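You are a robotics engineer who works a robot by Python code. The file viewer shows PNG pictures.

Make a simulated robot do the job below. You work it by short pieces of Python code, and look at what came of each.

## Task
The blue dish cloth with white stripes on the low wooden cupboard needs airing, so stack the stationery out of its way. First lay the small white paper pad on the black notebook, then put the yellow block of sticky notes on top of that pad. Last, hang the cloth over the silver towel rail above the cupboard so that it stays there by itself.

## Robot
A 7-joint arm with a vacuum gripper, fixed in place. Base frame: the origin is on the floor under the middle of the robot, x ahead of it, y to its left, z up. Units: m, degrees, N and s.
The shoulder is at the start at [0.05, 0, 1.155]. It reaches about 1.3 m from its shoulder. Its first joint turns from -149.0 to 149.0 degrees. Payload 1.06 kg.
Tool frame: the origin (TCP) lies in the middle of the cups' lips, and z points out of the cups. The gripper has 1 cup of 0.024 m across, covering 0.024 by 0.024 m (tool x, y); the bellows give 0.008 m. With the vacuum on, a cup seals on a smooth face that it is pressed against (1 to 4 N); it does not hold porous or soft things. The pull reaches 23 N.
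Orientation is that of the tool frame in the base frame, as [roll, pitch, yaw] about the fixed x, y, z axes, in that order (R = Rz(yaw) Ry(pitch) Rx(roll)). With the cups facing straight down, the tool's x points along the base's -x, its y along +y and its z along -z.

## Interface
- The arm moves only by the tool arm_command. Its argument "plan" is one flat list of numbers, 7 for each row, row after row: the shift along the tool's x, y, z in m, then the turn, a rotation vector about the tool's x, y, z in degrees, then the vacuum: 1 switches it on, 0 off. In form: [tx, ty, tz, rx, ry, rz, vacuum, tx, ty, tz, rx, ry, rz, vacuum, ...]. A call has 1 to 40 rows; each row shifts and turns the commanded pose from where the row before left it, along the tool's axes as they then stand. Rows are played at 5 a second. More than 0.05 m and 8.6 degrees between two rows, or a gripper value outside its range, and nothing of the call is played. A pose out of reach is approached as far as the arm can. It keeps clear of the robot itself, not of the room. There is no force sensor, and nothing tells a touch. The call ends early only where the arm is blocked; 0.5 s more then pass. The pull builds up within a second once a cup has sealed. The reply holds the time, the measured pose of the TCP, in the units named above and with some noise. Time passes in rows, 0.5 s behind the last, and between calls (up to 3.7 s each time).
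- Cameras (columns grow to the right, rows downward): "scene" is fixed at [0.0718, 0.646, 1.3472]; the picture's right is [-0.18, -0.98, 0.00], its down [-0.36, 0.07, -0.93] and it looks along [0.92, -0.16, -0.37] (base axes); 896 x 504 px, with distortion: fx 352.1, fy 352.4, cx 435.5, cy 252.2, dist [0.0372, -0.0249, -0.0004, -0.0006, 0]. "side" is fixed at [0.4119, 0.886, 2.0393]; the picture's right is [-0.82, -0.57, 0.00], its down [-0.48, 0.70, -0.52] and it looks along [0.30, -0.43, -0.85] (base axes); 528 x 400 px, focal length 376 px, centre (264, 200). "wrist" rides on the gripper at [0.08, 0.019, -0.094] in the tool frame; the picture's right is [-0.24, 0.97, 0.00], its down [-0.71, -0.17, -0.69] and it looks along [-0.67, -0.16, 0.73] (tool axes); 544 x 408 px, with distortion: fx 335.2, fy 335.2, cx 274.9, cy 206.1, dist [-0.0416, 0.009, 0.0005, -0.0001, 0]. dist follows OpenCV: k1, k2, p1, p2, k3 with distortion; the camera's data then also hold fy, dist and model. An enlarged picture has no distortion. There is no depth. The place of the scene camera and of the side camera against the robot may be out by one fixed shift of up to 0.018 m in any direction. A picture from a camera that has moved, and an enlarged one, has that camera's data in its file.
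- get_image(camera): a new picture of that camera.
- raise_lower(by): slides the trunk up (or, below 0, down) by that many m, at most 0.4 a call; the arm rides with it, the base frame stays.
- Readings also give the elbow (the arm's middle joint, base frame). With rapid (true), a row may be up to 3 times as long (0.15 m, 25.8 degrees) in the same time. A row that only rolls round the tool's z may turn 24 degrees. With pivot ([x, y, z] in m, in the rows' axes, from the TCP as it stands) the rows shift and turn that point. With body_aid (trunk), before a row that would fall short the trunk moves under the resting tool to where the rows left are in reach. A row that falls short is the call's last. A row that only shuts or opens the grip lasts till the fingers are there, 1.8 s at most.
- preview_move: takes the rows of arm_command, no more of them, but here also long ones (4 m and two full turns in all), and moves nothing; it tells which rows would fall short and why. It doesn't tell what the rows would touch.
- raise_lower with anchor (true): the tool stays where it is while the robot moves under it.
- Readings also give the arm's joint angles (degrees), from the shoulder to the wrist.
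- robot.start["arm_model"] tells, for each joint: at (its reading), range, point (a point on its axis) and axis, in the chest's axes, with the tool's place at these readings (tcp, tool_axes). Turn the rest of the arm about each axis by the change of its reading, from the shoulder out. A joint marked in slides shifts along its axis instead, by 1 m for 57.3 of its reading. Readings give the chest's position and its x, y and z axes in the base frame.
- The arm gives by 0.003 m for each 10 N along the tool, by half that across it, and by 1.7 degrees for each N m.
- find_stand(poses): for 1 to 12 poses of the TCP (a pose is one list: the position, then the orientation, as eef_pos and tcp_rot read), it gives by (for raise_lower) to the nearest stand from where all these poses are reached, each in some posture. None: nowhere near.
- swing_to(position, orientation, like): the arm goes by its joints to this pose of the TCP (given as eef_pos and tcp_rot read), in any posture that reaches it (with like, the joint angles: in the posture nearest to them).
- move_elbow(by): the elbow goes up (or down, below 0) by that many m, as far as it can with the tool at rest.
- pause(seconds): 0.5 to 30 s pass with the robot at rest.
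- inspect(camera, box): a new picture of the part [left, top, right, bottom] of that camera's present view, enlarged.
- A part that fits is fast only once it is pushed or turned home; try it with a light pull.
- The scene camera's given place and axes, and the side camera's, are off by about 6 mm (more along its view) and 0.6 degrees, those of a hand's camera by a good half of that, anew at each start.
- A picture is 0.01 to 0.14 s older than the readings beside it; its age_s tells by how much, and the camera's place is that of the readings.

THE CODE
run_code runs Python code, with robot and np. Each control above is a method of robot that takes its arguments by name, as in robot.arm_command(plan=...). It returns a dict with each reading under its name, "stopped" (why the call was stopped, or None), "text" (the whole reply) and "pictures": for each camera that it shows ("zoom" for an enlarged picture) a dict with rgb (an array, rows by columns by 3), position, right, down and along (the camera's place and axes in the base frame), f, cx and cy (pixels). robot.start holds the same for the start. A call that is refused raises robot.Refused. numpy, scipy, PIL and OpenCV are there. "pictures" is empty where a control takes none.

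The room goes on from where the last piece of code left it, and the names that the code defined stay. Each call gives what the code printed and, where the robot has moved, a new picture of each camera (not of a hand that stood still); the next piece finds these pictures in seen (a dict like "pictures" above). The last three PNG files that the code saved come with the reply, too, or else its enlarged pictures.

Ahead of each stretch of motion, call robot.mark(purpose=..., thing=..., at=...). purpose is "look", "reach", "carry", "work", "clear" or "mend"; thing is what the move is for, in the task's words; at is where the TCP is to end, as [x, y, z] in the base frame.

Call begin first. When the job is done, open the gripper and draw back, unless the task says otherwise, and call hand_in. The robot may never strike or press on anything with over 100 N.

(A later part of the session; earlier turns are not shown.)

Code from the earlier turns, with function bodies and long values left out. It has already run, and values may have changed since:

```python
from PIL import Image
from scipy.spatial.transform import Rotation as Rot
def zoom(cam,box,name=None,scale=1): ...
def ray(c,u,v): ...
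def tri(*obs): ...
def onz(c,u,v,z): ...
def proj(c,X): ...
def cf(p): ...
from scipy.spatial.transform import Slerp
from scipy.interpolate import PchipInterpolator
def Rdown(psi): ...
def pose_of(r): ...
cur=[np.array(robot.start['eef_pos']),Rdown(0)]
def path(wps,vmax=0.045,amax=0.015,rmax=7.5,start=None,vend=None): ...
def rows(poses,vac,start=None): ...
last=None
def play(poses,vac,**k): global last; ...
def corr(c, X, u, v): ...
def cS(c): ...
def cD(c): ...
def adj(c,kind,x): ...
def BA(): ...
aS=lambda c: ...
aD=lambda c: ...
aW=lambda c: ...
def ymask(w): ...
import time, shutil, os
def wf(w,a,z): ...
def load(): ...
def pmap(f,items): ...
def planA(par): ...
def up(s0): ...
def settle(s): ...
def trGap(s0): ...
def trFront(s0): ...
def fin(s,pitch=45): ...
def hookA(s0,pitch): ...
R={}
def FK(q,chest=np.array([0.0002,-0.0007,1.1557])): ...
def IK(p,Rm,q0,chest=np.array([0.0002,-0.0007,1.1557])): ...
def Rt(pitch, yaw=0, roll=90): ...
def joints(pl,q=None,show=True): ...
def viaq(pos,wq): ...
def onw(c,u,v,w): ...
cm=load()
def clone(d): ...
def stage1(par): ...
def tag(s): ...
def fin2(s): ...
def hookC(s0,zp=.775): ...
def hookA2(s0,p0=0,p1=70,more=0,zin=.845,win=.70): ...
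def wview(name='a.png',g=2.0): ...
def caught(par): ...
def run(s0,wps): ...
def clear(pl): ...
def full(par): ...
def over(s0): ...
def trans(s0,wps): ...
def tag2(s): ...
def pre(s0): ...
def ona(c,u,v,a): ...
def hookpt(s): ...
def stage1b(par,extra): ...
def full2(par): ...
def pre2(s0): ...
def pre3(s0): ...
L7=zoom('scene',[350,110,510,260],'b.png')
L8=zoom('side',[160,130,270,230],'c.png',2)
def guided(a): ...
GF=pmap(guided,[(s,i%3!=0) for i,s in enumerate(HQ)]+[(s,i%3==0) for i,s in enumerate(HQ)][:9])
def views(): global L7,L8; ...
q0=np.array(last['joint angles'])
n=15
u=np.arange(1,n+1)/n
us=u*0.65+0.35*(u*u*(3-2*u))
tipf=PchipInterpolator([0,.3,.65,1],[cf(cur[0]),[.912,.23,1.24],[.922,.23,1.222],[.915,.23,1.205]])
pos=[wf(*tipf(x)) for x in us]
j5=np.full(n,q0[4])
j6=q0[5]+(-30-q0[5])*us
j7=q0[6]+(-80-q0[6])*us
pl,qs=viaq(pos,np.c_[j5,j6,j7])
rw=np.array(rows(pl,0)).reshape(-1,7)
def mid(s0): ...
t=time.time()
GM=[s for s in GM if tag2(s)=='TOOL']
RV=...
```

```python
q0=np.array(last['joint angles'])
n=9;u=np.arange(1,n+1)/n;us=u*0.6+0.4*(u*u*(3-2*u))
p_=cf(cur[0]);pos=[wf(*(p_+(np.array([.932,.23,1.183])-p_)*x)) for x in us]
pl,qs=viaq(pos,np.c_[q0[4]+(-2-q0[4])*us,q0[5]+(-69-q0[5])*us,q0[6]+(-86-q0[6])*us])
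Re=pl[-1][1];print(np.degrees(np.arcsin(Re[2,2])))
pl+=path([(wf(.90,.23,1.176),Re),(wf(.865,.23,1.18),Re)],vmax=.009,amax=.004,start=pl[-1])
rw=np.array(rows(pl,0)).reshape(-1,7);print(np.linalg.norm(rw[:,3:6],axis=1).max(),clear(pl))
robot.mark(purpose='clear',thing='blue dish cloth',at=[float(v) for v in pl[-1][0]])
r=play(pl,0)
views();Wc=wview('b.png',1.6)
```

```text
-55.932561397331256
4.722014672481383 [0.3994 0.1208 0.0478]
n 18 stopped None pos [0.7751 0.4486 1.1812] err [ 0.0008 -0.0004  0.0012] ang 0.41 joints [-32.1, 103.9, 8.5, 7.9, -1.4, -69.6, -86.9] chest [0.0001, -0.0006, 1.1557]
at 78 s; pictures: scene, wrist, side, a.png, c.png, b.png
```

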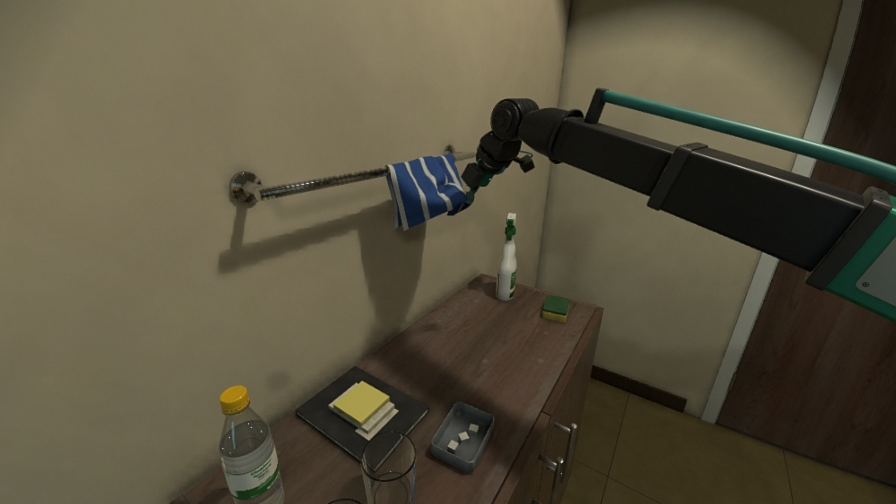

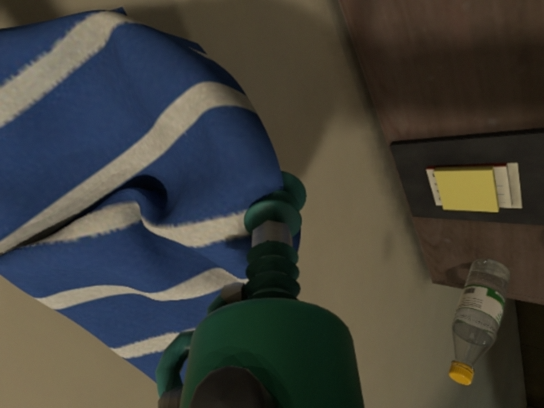

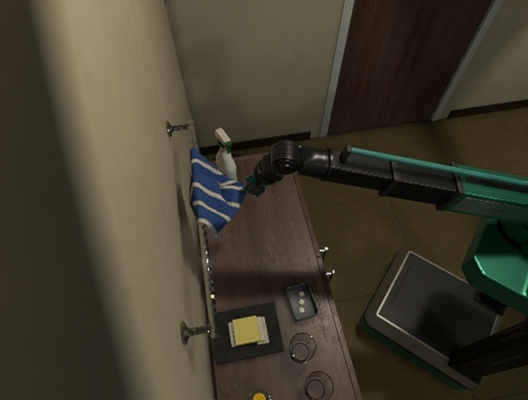

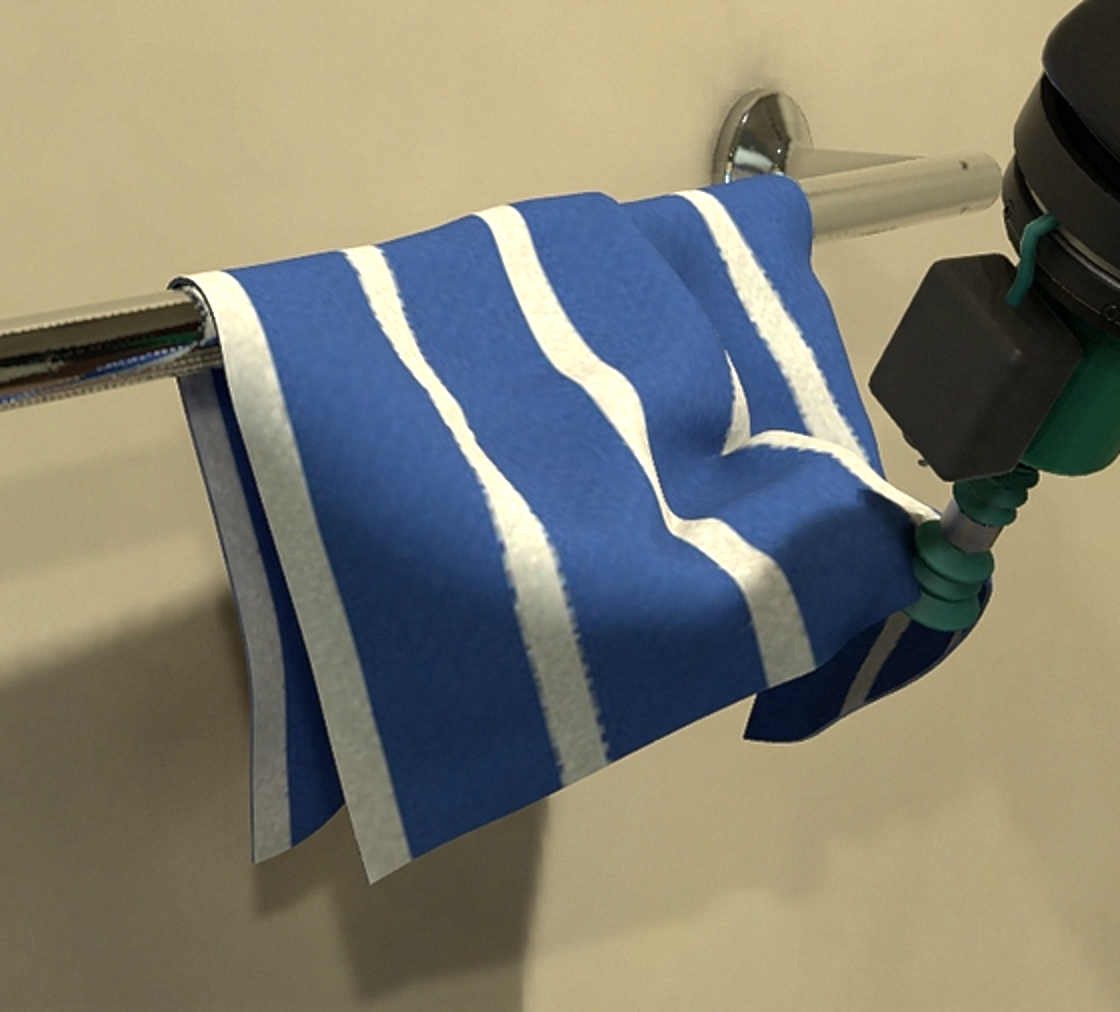

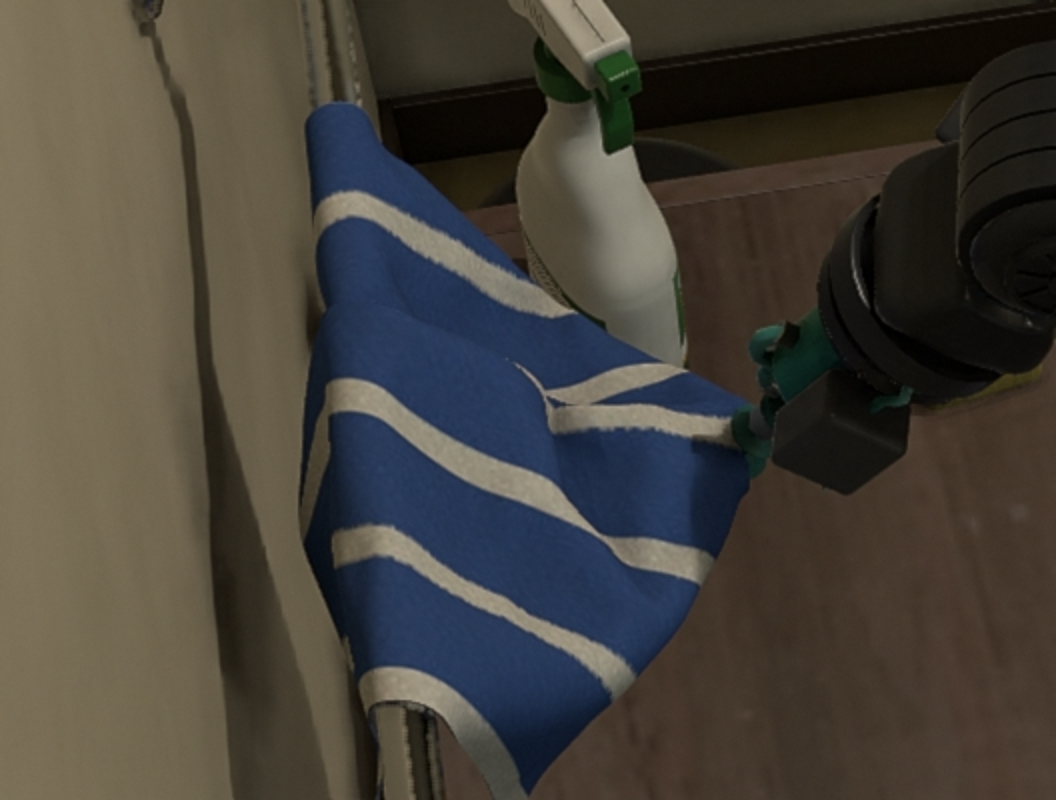

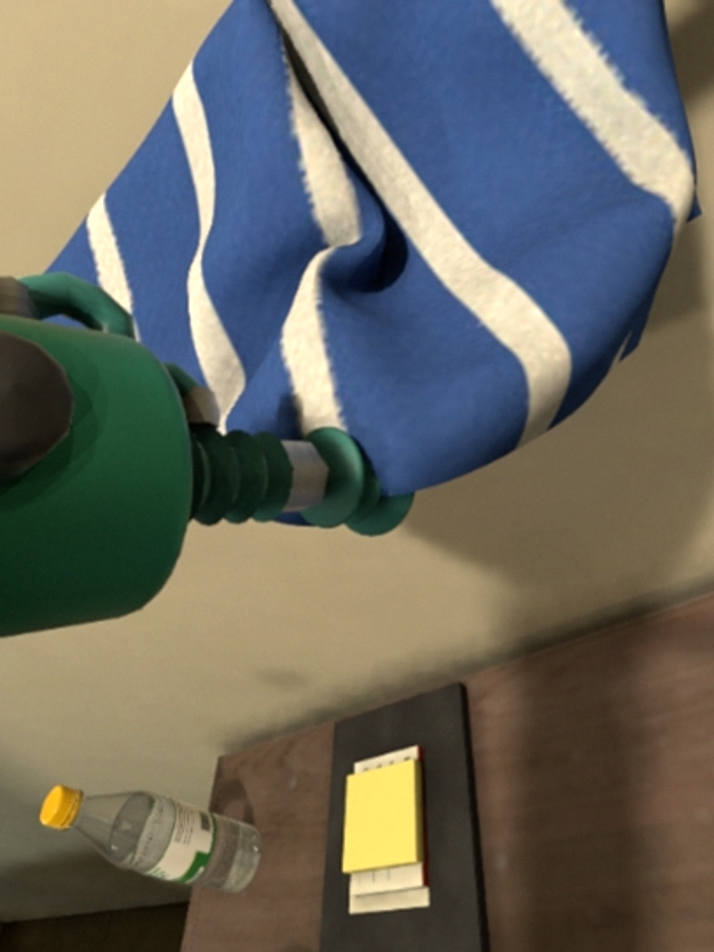

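```python
Rf=Rt(-85,13,90)
Rm_=Slerp([0,1],Rot.from_matrix([cur[1],Rf]))([.6]).as_matrix()[0]
pl=path([(wf(.864,.23,1.15),Rm_),(wf(.835,.228,1.128),Rf)],vmax=.009,amax=.004,rmax=5,vend=.009)
pl+=path([(wf(.70,.205,1.125),Rf)],vmax=.03,amax=.012,start=pl[-1])
print(len(pl),clear(pl),joints(pl,show=False)[-1])
robot.mark(purpose='clear',thing='blue dish cloth',at=[float(v) for v in pl[-1][0]])
r=play(pl,0)
views();V1=L7
```

```text
16 [0.3618 0.1735 0.0998] [-30.6946 103.5693   6.4491   5.4937   0.1154 -98.5705 -91.2889]
n 16 stopped None pos [0.6414 0.3515 1.1254] err [0.0015 0.0015 0.0004] ang 0.22 joints [-30.6, 103.7, 6.3, 5.7, 0.3, -98.8, -91.4] chest [0.0002, -0.0006, 1.1557]
at 83 s; pictures: scene, wrist, side, a.png, c.png
```

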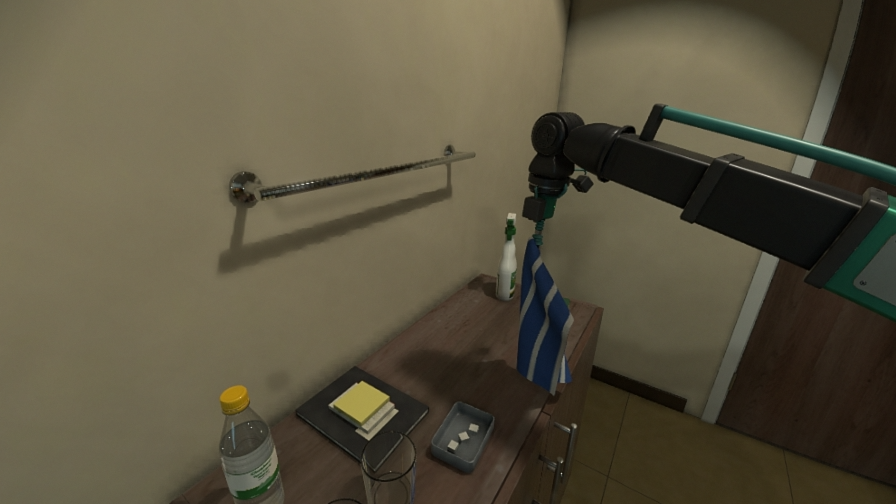

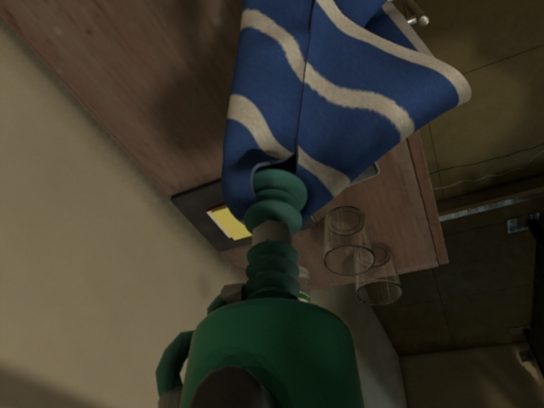

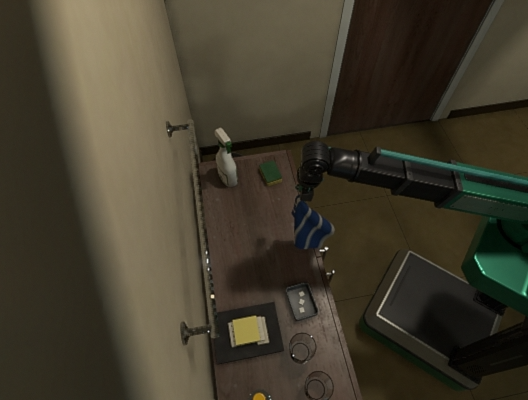

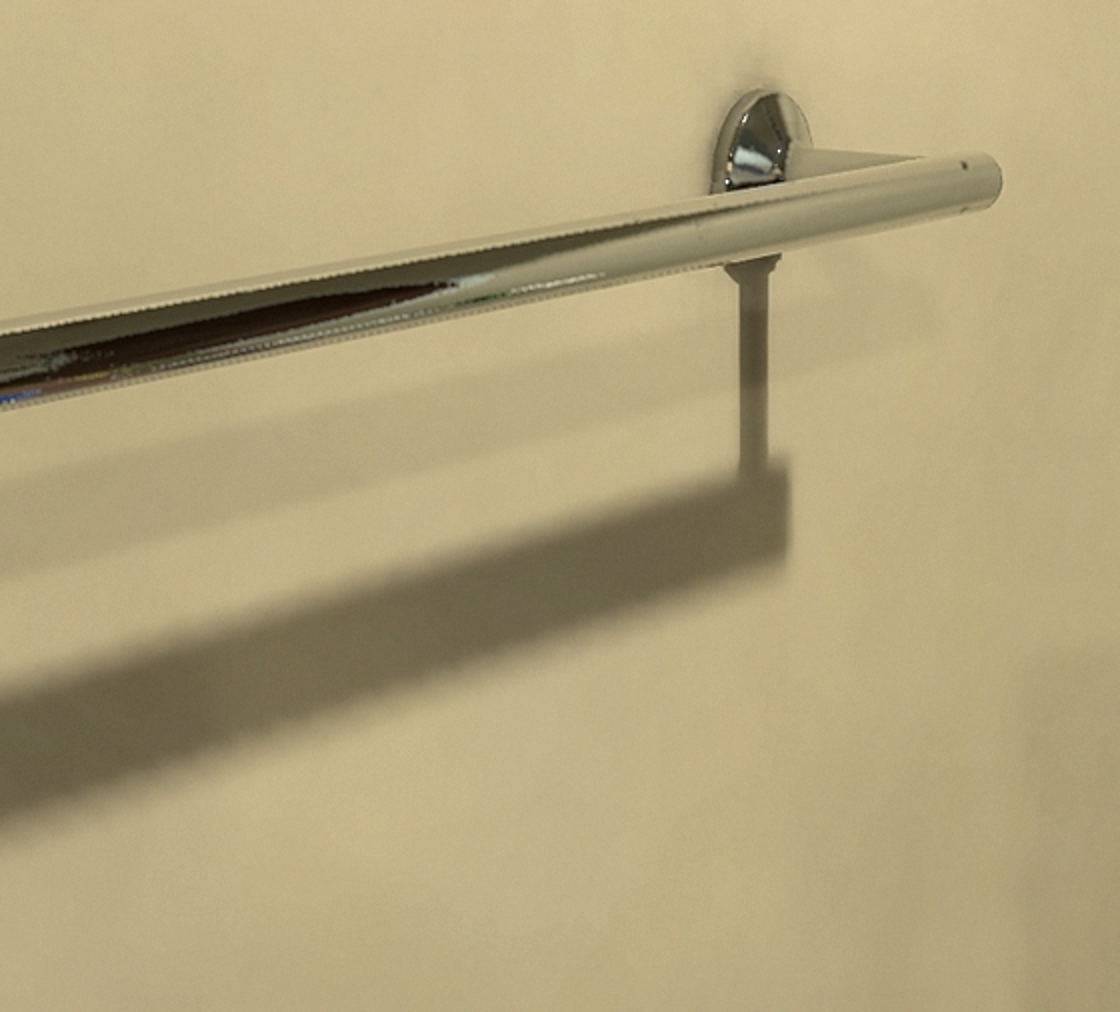

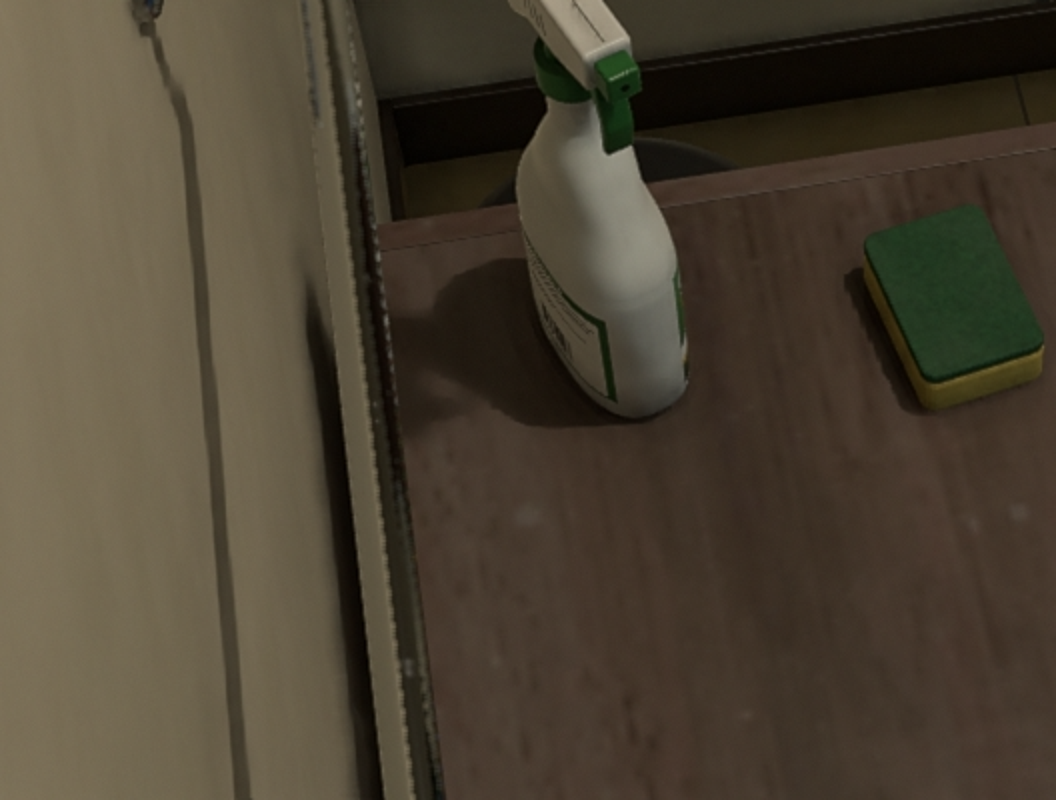

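```python
zz=robot.inspect(camera='wrist',box=[195,125,355,245])['pictures']['zoom']
Image.fromarray(np.rot90(zz['rgb'],2)).resize((1088,816),Image.BICUBIC).point(lambda v:min(255,int(v*2.2))).save('a.png')
pl=path([(wf(.80,.225,1.17),Rf)],vmax=.014,amax=.003)
robot.mark(purpose='mend',thing='blue dish cloth',at=[float(v) for v in pl[-1][0]])
r=play(pl,0)
q=proj(aS(robot.start['pictures']['scene']),cur[0]);u,v=int(q[0]),int(q[1])
Q1=zoom('scene',[u-40,v-25,u+40,v+30],'b.png');Image.open('b.png').point(lambda v:min(255,int(v*1.8))).save('b.png')
q=proj(aD(robot.start['pictures']['side']),cur[0]);u,v=int(q[0]),int(q[1])
Q2=zoom('side',[u-35,v-28,u+35,v+28],'c.png',2);Image.open('c.png').point(lambda v:min(255,int(v*1.8))).save('c.png')
```

```text
n 12 stopped None pos [0.7246 0.4065 1.1694] err [-0.0002 -0.0001 -0.0006] ang 0.3 joints [-31.1, 105.1, 9.4, 8.9, 0.2, -100.3, -90.9] chest [0.0002, -0.0006, 1.1557]
at 90 s; pictures: scene, wrist, side, a.png, b.png, c.png
```

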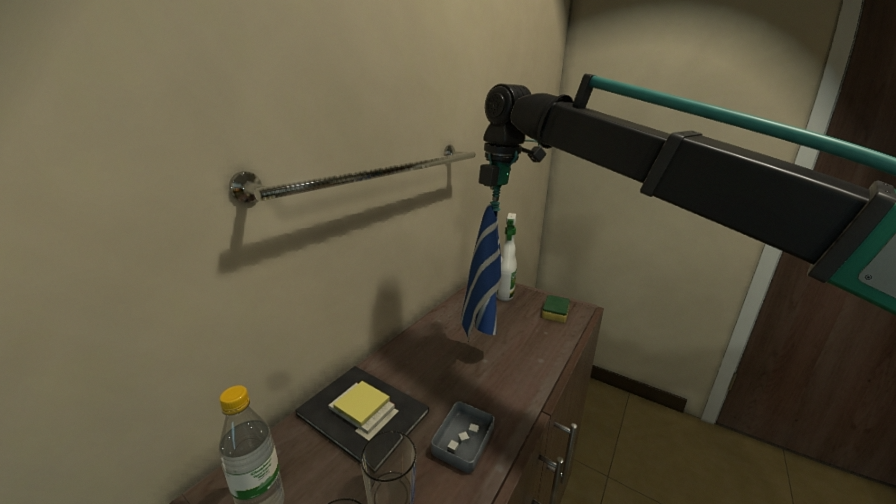

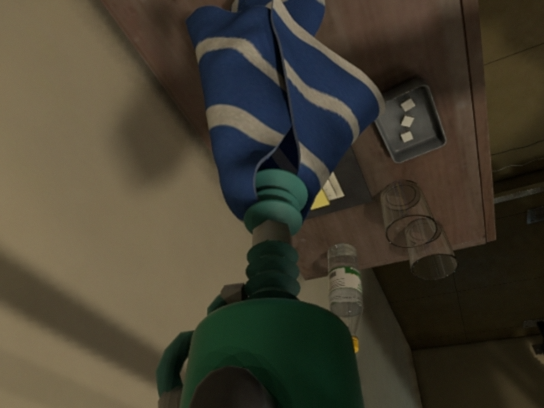

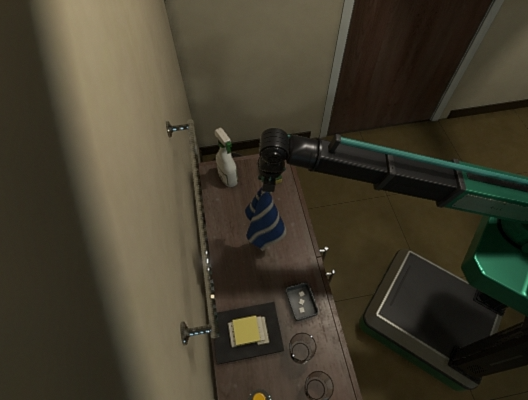

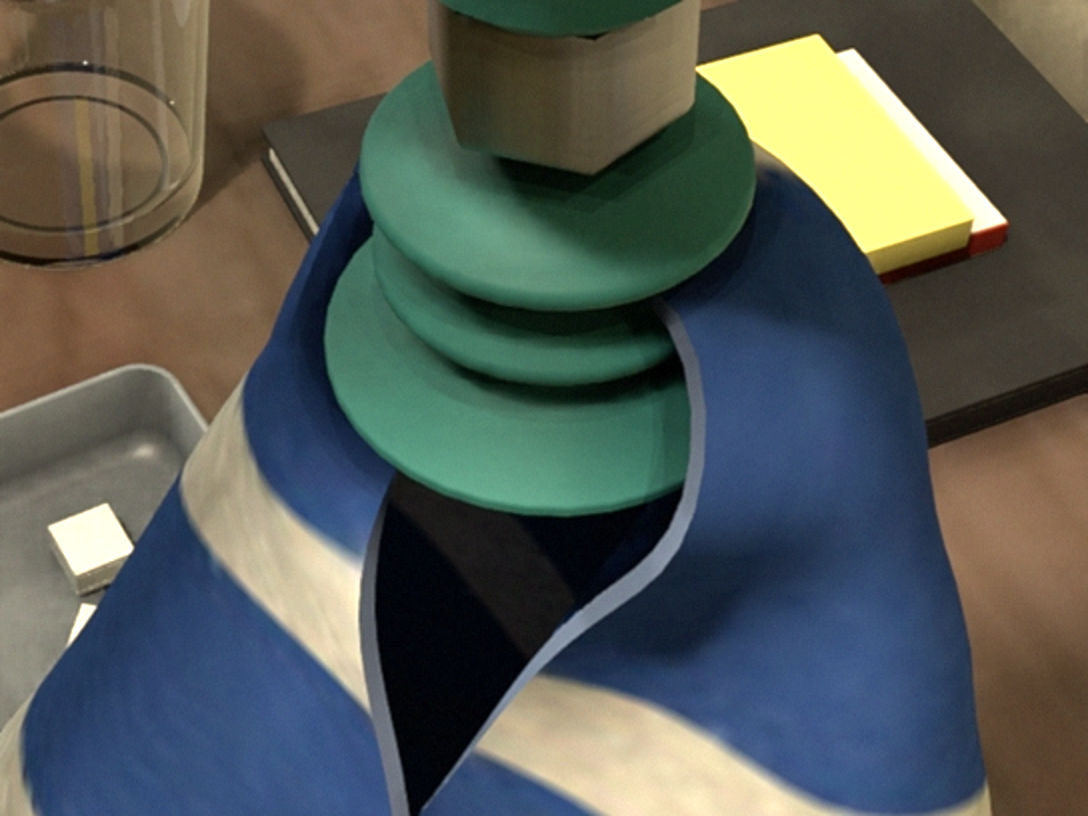

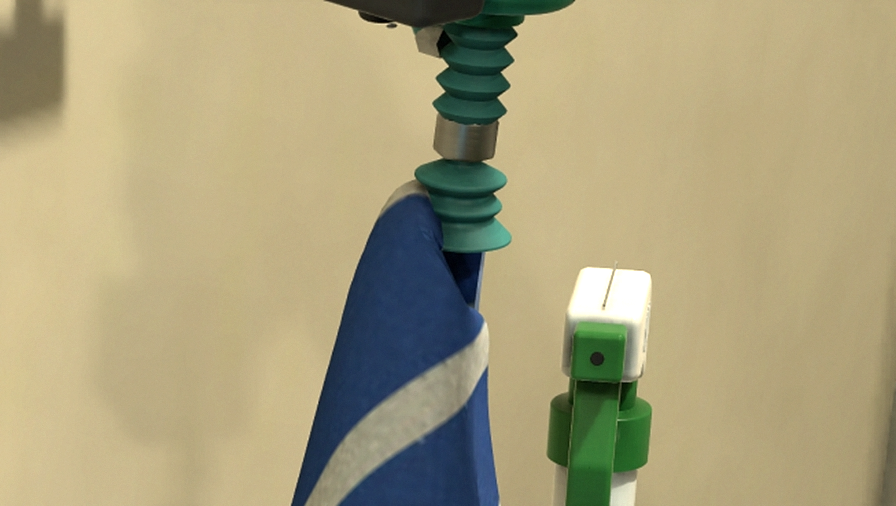

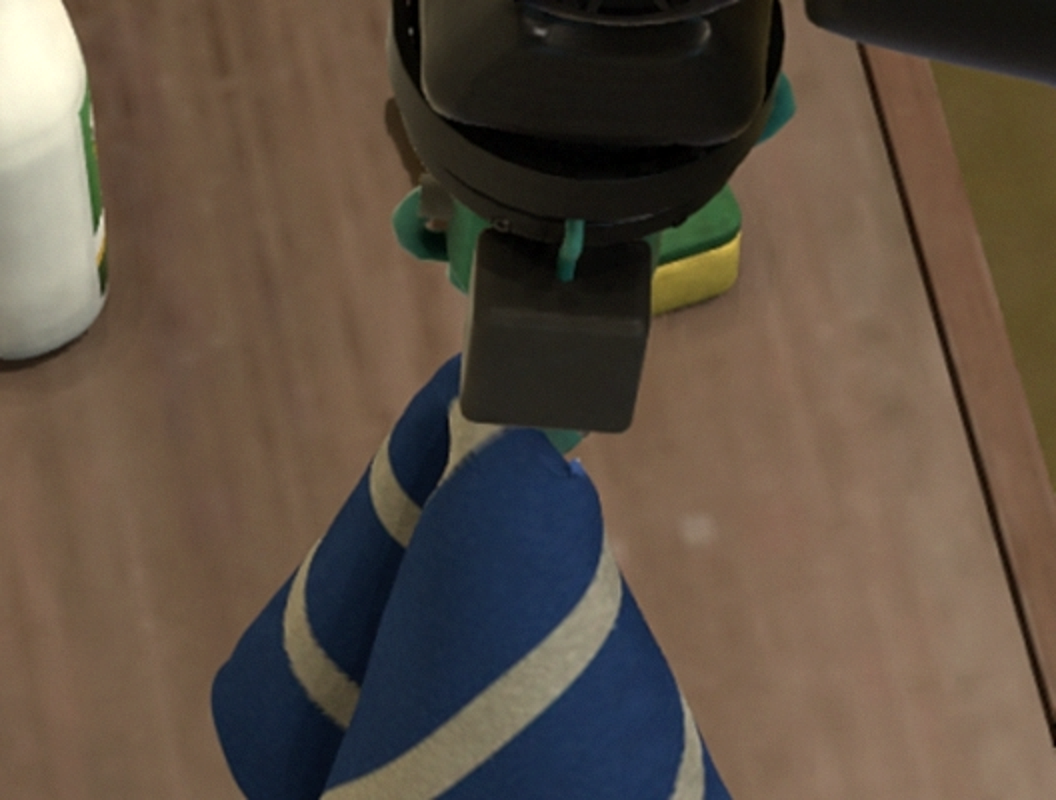

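```python
Q3=zoom('scene',[420,185,560,350],'a.png');Q4=zoom('side',[225,175,310,260],'b.png',2)
def pinpos(s):
    u=s.u;h=np.hypot(u[0],u[1]);upv=np.array([-u[2]*u[0]/h,-u[2]*u[1]/h,h]);return s.p-u*.010+upv*.012
cm.Sim2.pinpos=pinpos
def dangle(s0):
    s=clone(s0);s.snaps=[];s.cam=False
    s.pin=int(np.argmin(np.linalg.norm(s.U-[0,.15],axis=1)));q=s.S[s.pin]@s.X
    s.jump(q-np.array([.012,0,.012])-[.003,0,0],cm.U(-85));s.move((.835,.2,1.128),v=.08,snap=False);s.move((.72,.2,1.16),v=.15,snap=False);s.move((.8,.2,1.17),v=.08,snap=False);s.move(s.p,T=.8);return s
src_=[s for s in R['r4'] if 40<=100*(s.X[:,0]>.982).mean()<=53][:14]
t=time.time();DG=pmap(dangle,src_);print(time.time()-t,[tag(s) for s in DG])
tiles=[np.vstack([np.array(cm.draw(s,s.snaps[-1],v,190,420)) for v in((0.02,1,-.05),(.35,.7,-.4))]) for s in DG]
Image.fromarray(np.vstack([np.hstack(tiles[:7]),np.hstack(tiles[7:14])])).save('c.png')
```

```text
31.635502576828003 ['L0.33', 'L0.33', 'L0.34', 'L0.14', 'L0.33', 'L0.33', 'L0.33', 'L0.15', 'L0.33', 'L0.33', 'L0.29', 'table', 'L0.33', 'L0.32']
at 91 s; pictures: a.png, b.png, c.png
```

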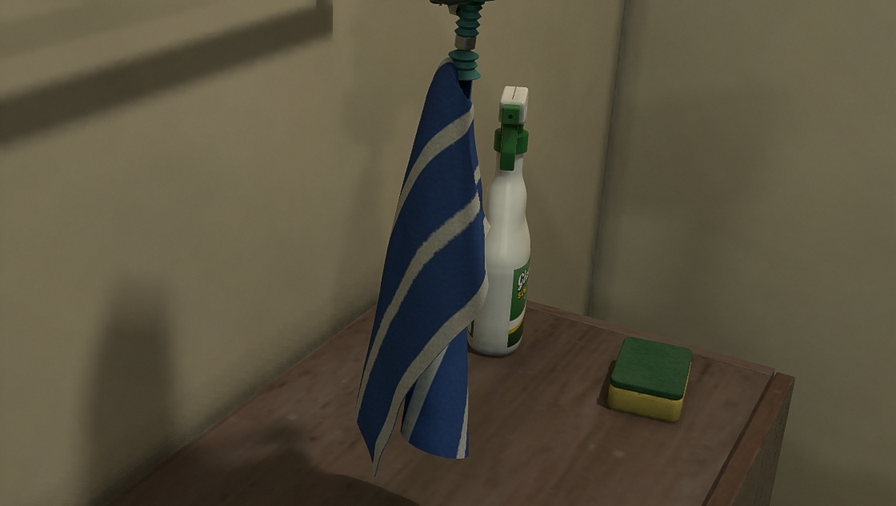

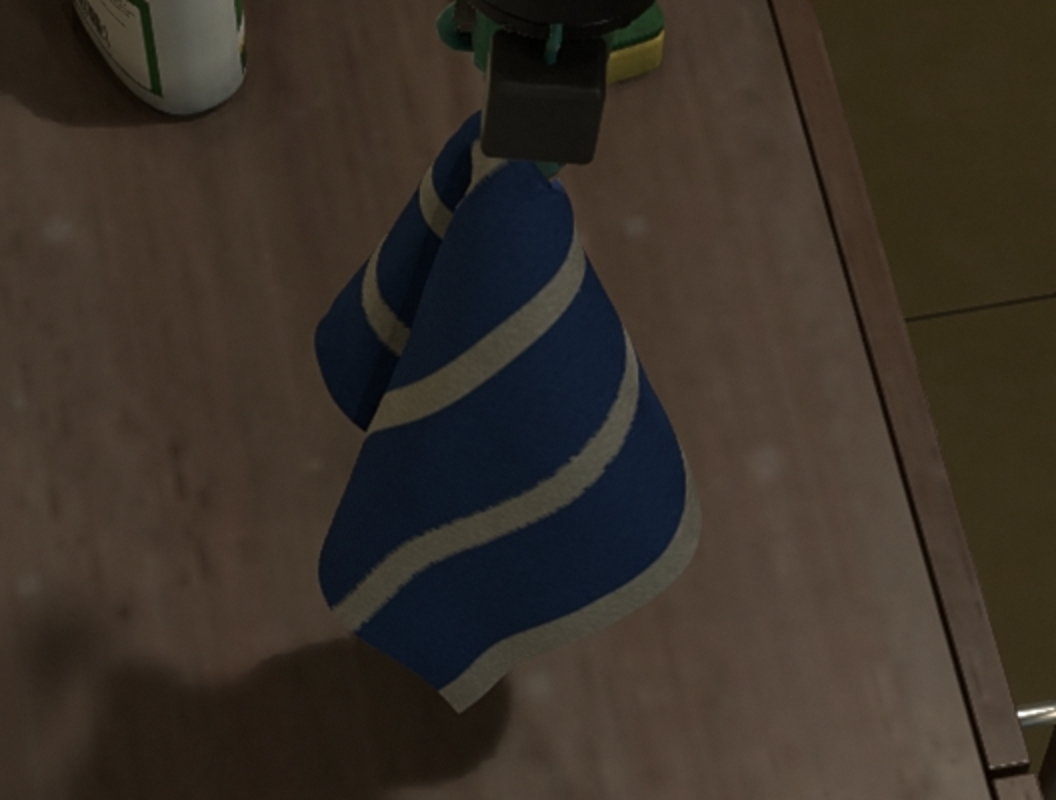

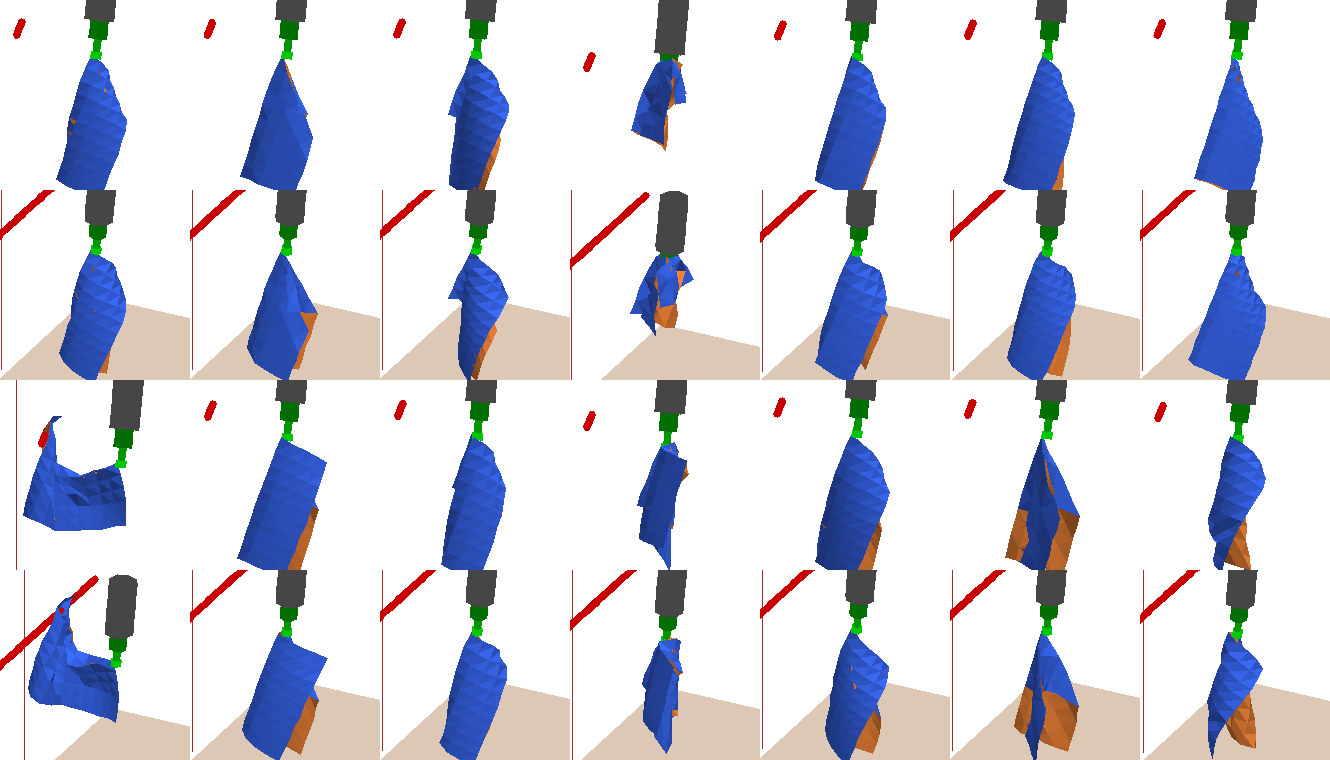

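```python
DG=[s for s in DG if s.state().startswith('air') and s.p[2]-s.X[:,2].min()>.31];print(len(DG))
def relay(s0,zdeep=1.33):
    s=clone(s0);s.snaps=[]
    s.move((.86,.2,1.59),cm.U(-60),v=.25,snap=False);s.move((1.012,.2,1.595),cm.U(-55),v=.1)
    s.move((1.012,.2,zdeep),cm.U(-50),v=.12);s.move((.93,.2,1.325),cm.U(-35),v=.1);s.move((.865,.2,1.25),cm.U(-15),v=.1);s.move((.90,.2,1.15),cm.U(0),v=.1);s.move((.97,.2,1.128),cm.U(0),v=.1);return s
def unsnag(s0,thr=4,z0=1.13,z1=1.09):
    s=clone(s0);s.move((1.0465,.2,z0),v=.08);s.rel=None;n=20
    for i in range(n):
        s.move((1.0465,.2,z0+(z1-z0)*(i+1)/n),T=.06,snap=False)
        if s.pin is not None:
            F=np.linalg.norm(4e5*(s.pinpos()-s.S[s.pin]@s.X))/(9.81*s.N**2);s.Fm=max(getattr(s,'Fm',0),F)
            if F>thr:s.pin=None;s.rel=round(s.p[2],3)
    s.pin=None;s.move(s.p,T=.2);s.move((.99,.2,z1-.02),v=.08);s.move((.87,.2,z1-.04),v=.1,snap=False);s.move(s.p,T=1.2);return s
t=time.time();RL=pmap(relay,DG);print(time.time()-t,[int(100*(s.X[:,0]>.982).mean()) for s in RL])
US=pmap(unsnag,RL);print(time.time()-t,[(tag2(s),s.rel,round(s.Fm,1)) for s in US])
cm.sheet(US[:5],'a.png',size=140);cm.sheet(US[5:10],'b.png',size=140)
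```

```text
10
47.79310750961304 [65, 72, 70, 64, 54, 68, 35, 62, 42, 54]
82.1805329322815 [('53/46(13,13)', None, np.float64(2.0)), ('44/55(11,14)', None, np.float64(2.6)), ('53/46(13,13)', None, np.float64(2.6)), ('42/57(14,14)', None, np.float64(1.4)), ('43/56(15,15)', None, np.float64(1.7)), ('59/40(16,11)', None, np.float64(3.1)), ('TOOL', None, np.float64(0.6)), ('40/60(10,15)', None, np.float64(1.2)), ('FELL', None, np.float64(0.5)), ('37/63(17,18)', None, np.float64(0.1))]
at 91 s; pictures: a.png, b.png
```

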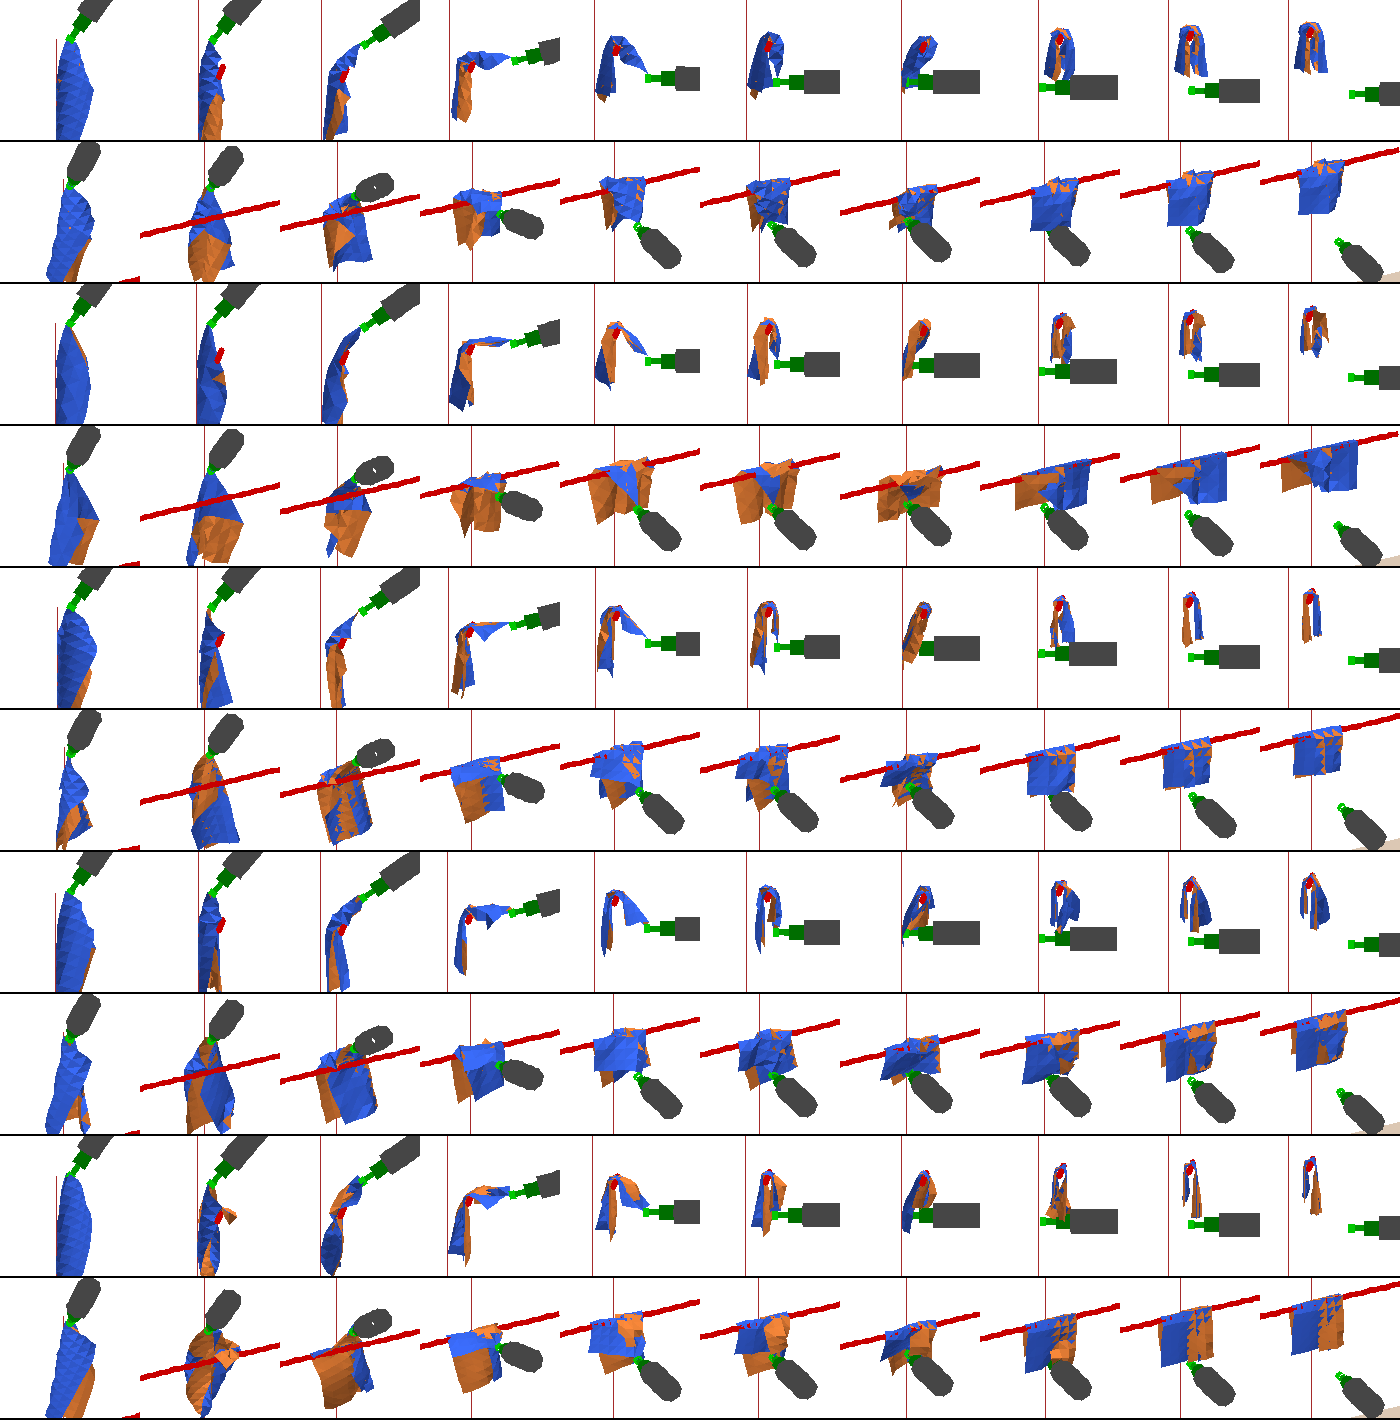

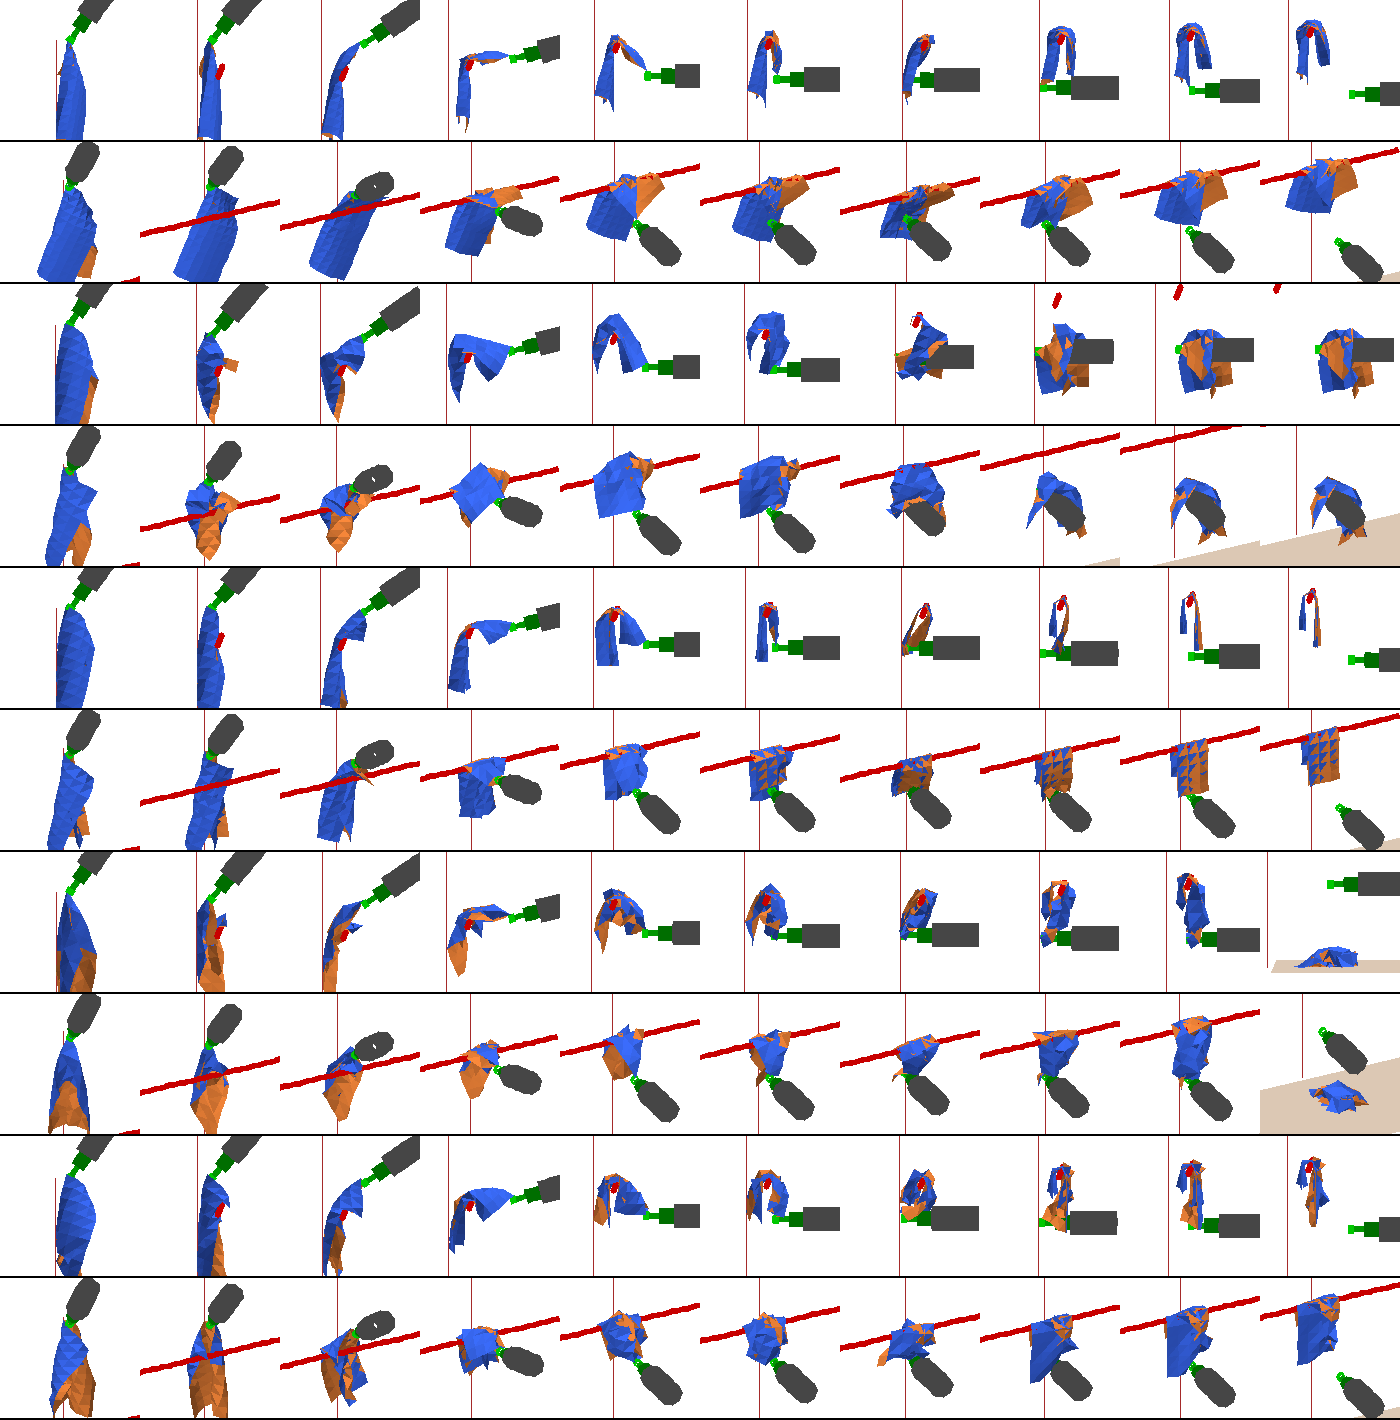

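```python
X,e=tri((aS(Q3),375,478),(aD(Q4),230,356.5));print('low corner',cf(X),e,cf(cur[0]))
pl=path([(wf(.845,.215,1.40),Rt(-73,12)),(wf(.875,.205,1.58),Rt(-59,11)),(wf(.93,.2,1.605),Rt(-56,11)),(wf(1.005,.2,1.60),Rt(-54,11))],vmax=.026,amax=.004)
js=joints(pl,show=False);print(len(pl),clear(pl),np.min(js,0),np.max(js,0))
pv=robot.preview_move(plan=rows(pl,0))['text'];print(pv)
if 'every row' in pv:
    robot.mark(purpose='mend',thing='blue dish cloth',at=[float(v) for v in pl[-1][0]])
    r=play(pl,0)
    L7=zoom('scene',[310,0,500,195],'b.png')
    L8=zoom('side',[110,100,260,250],'c.png',2)
```

```text
low corner [0.8306 0.1845 0.863 ] [5.210749175870607e-05, 5.210749175889516e-05] [0.8   0.225 1.17 ]
27 [0.4106 0.0524 0.1485] [ -35.5804  105.2593    9.8777    8.4144   -0.9269 -101.9685  -90.8855] [-31.1184 127.9531  17.8572  15.2117   0.2918 -88.6123 -88.7039]
every row is in reach
n 27 stopped None pos [0.8525 0.5708 1.6008] err [0.0004 0.0016 0.0008] ang 0.25 joints [-35.6, 124.6, 16.8, 16.3, -0.9, -88.7, -88.9] chest [0.0003, -0.0005, 1.1557]
at 97 s; pictures: scene, wrist, side, b.png, c.png
```

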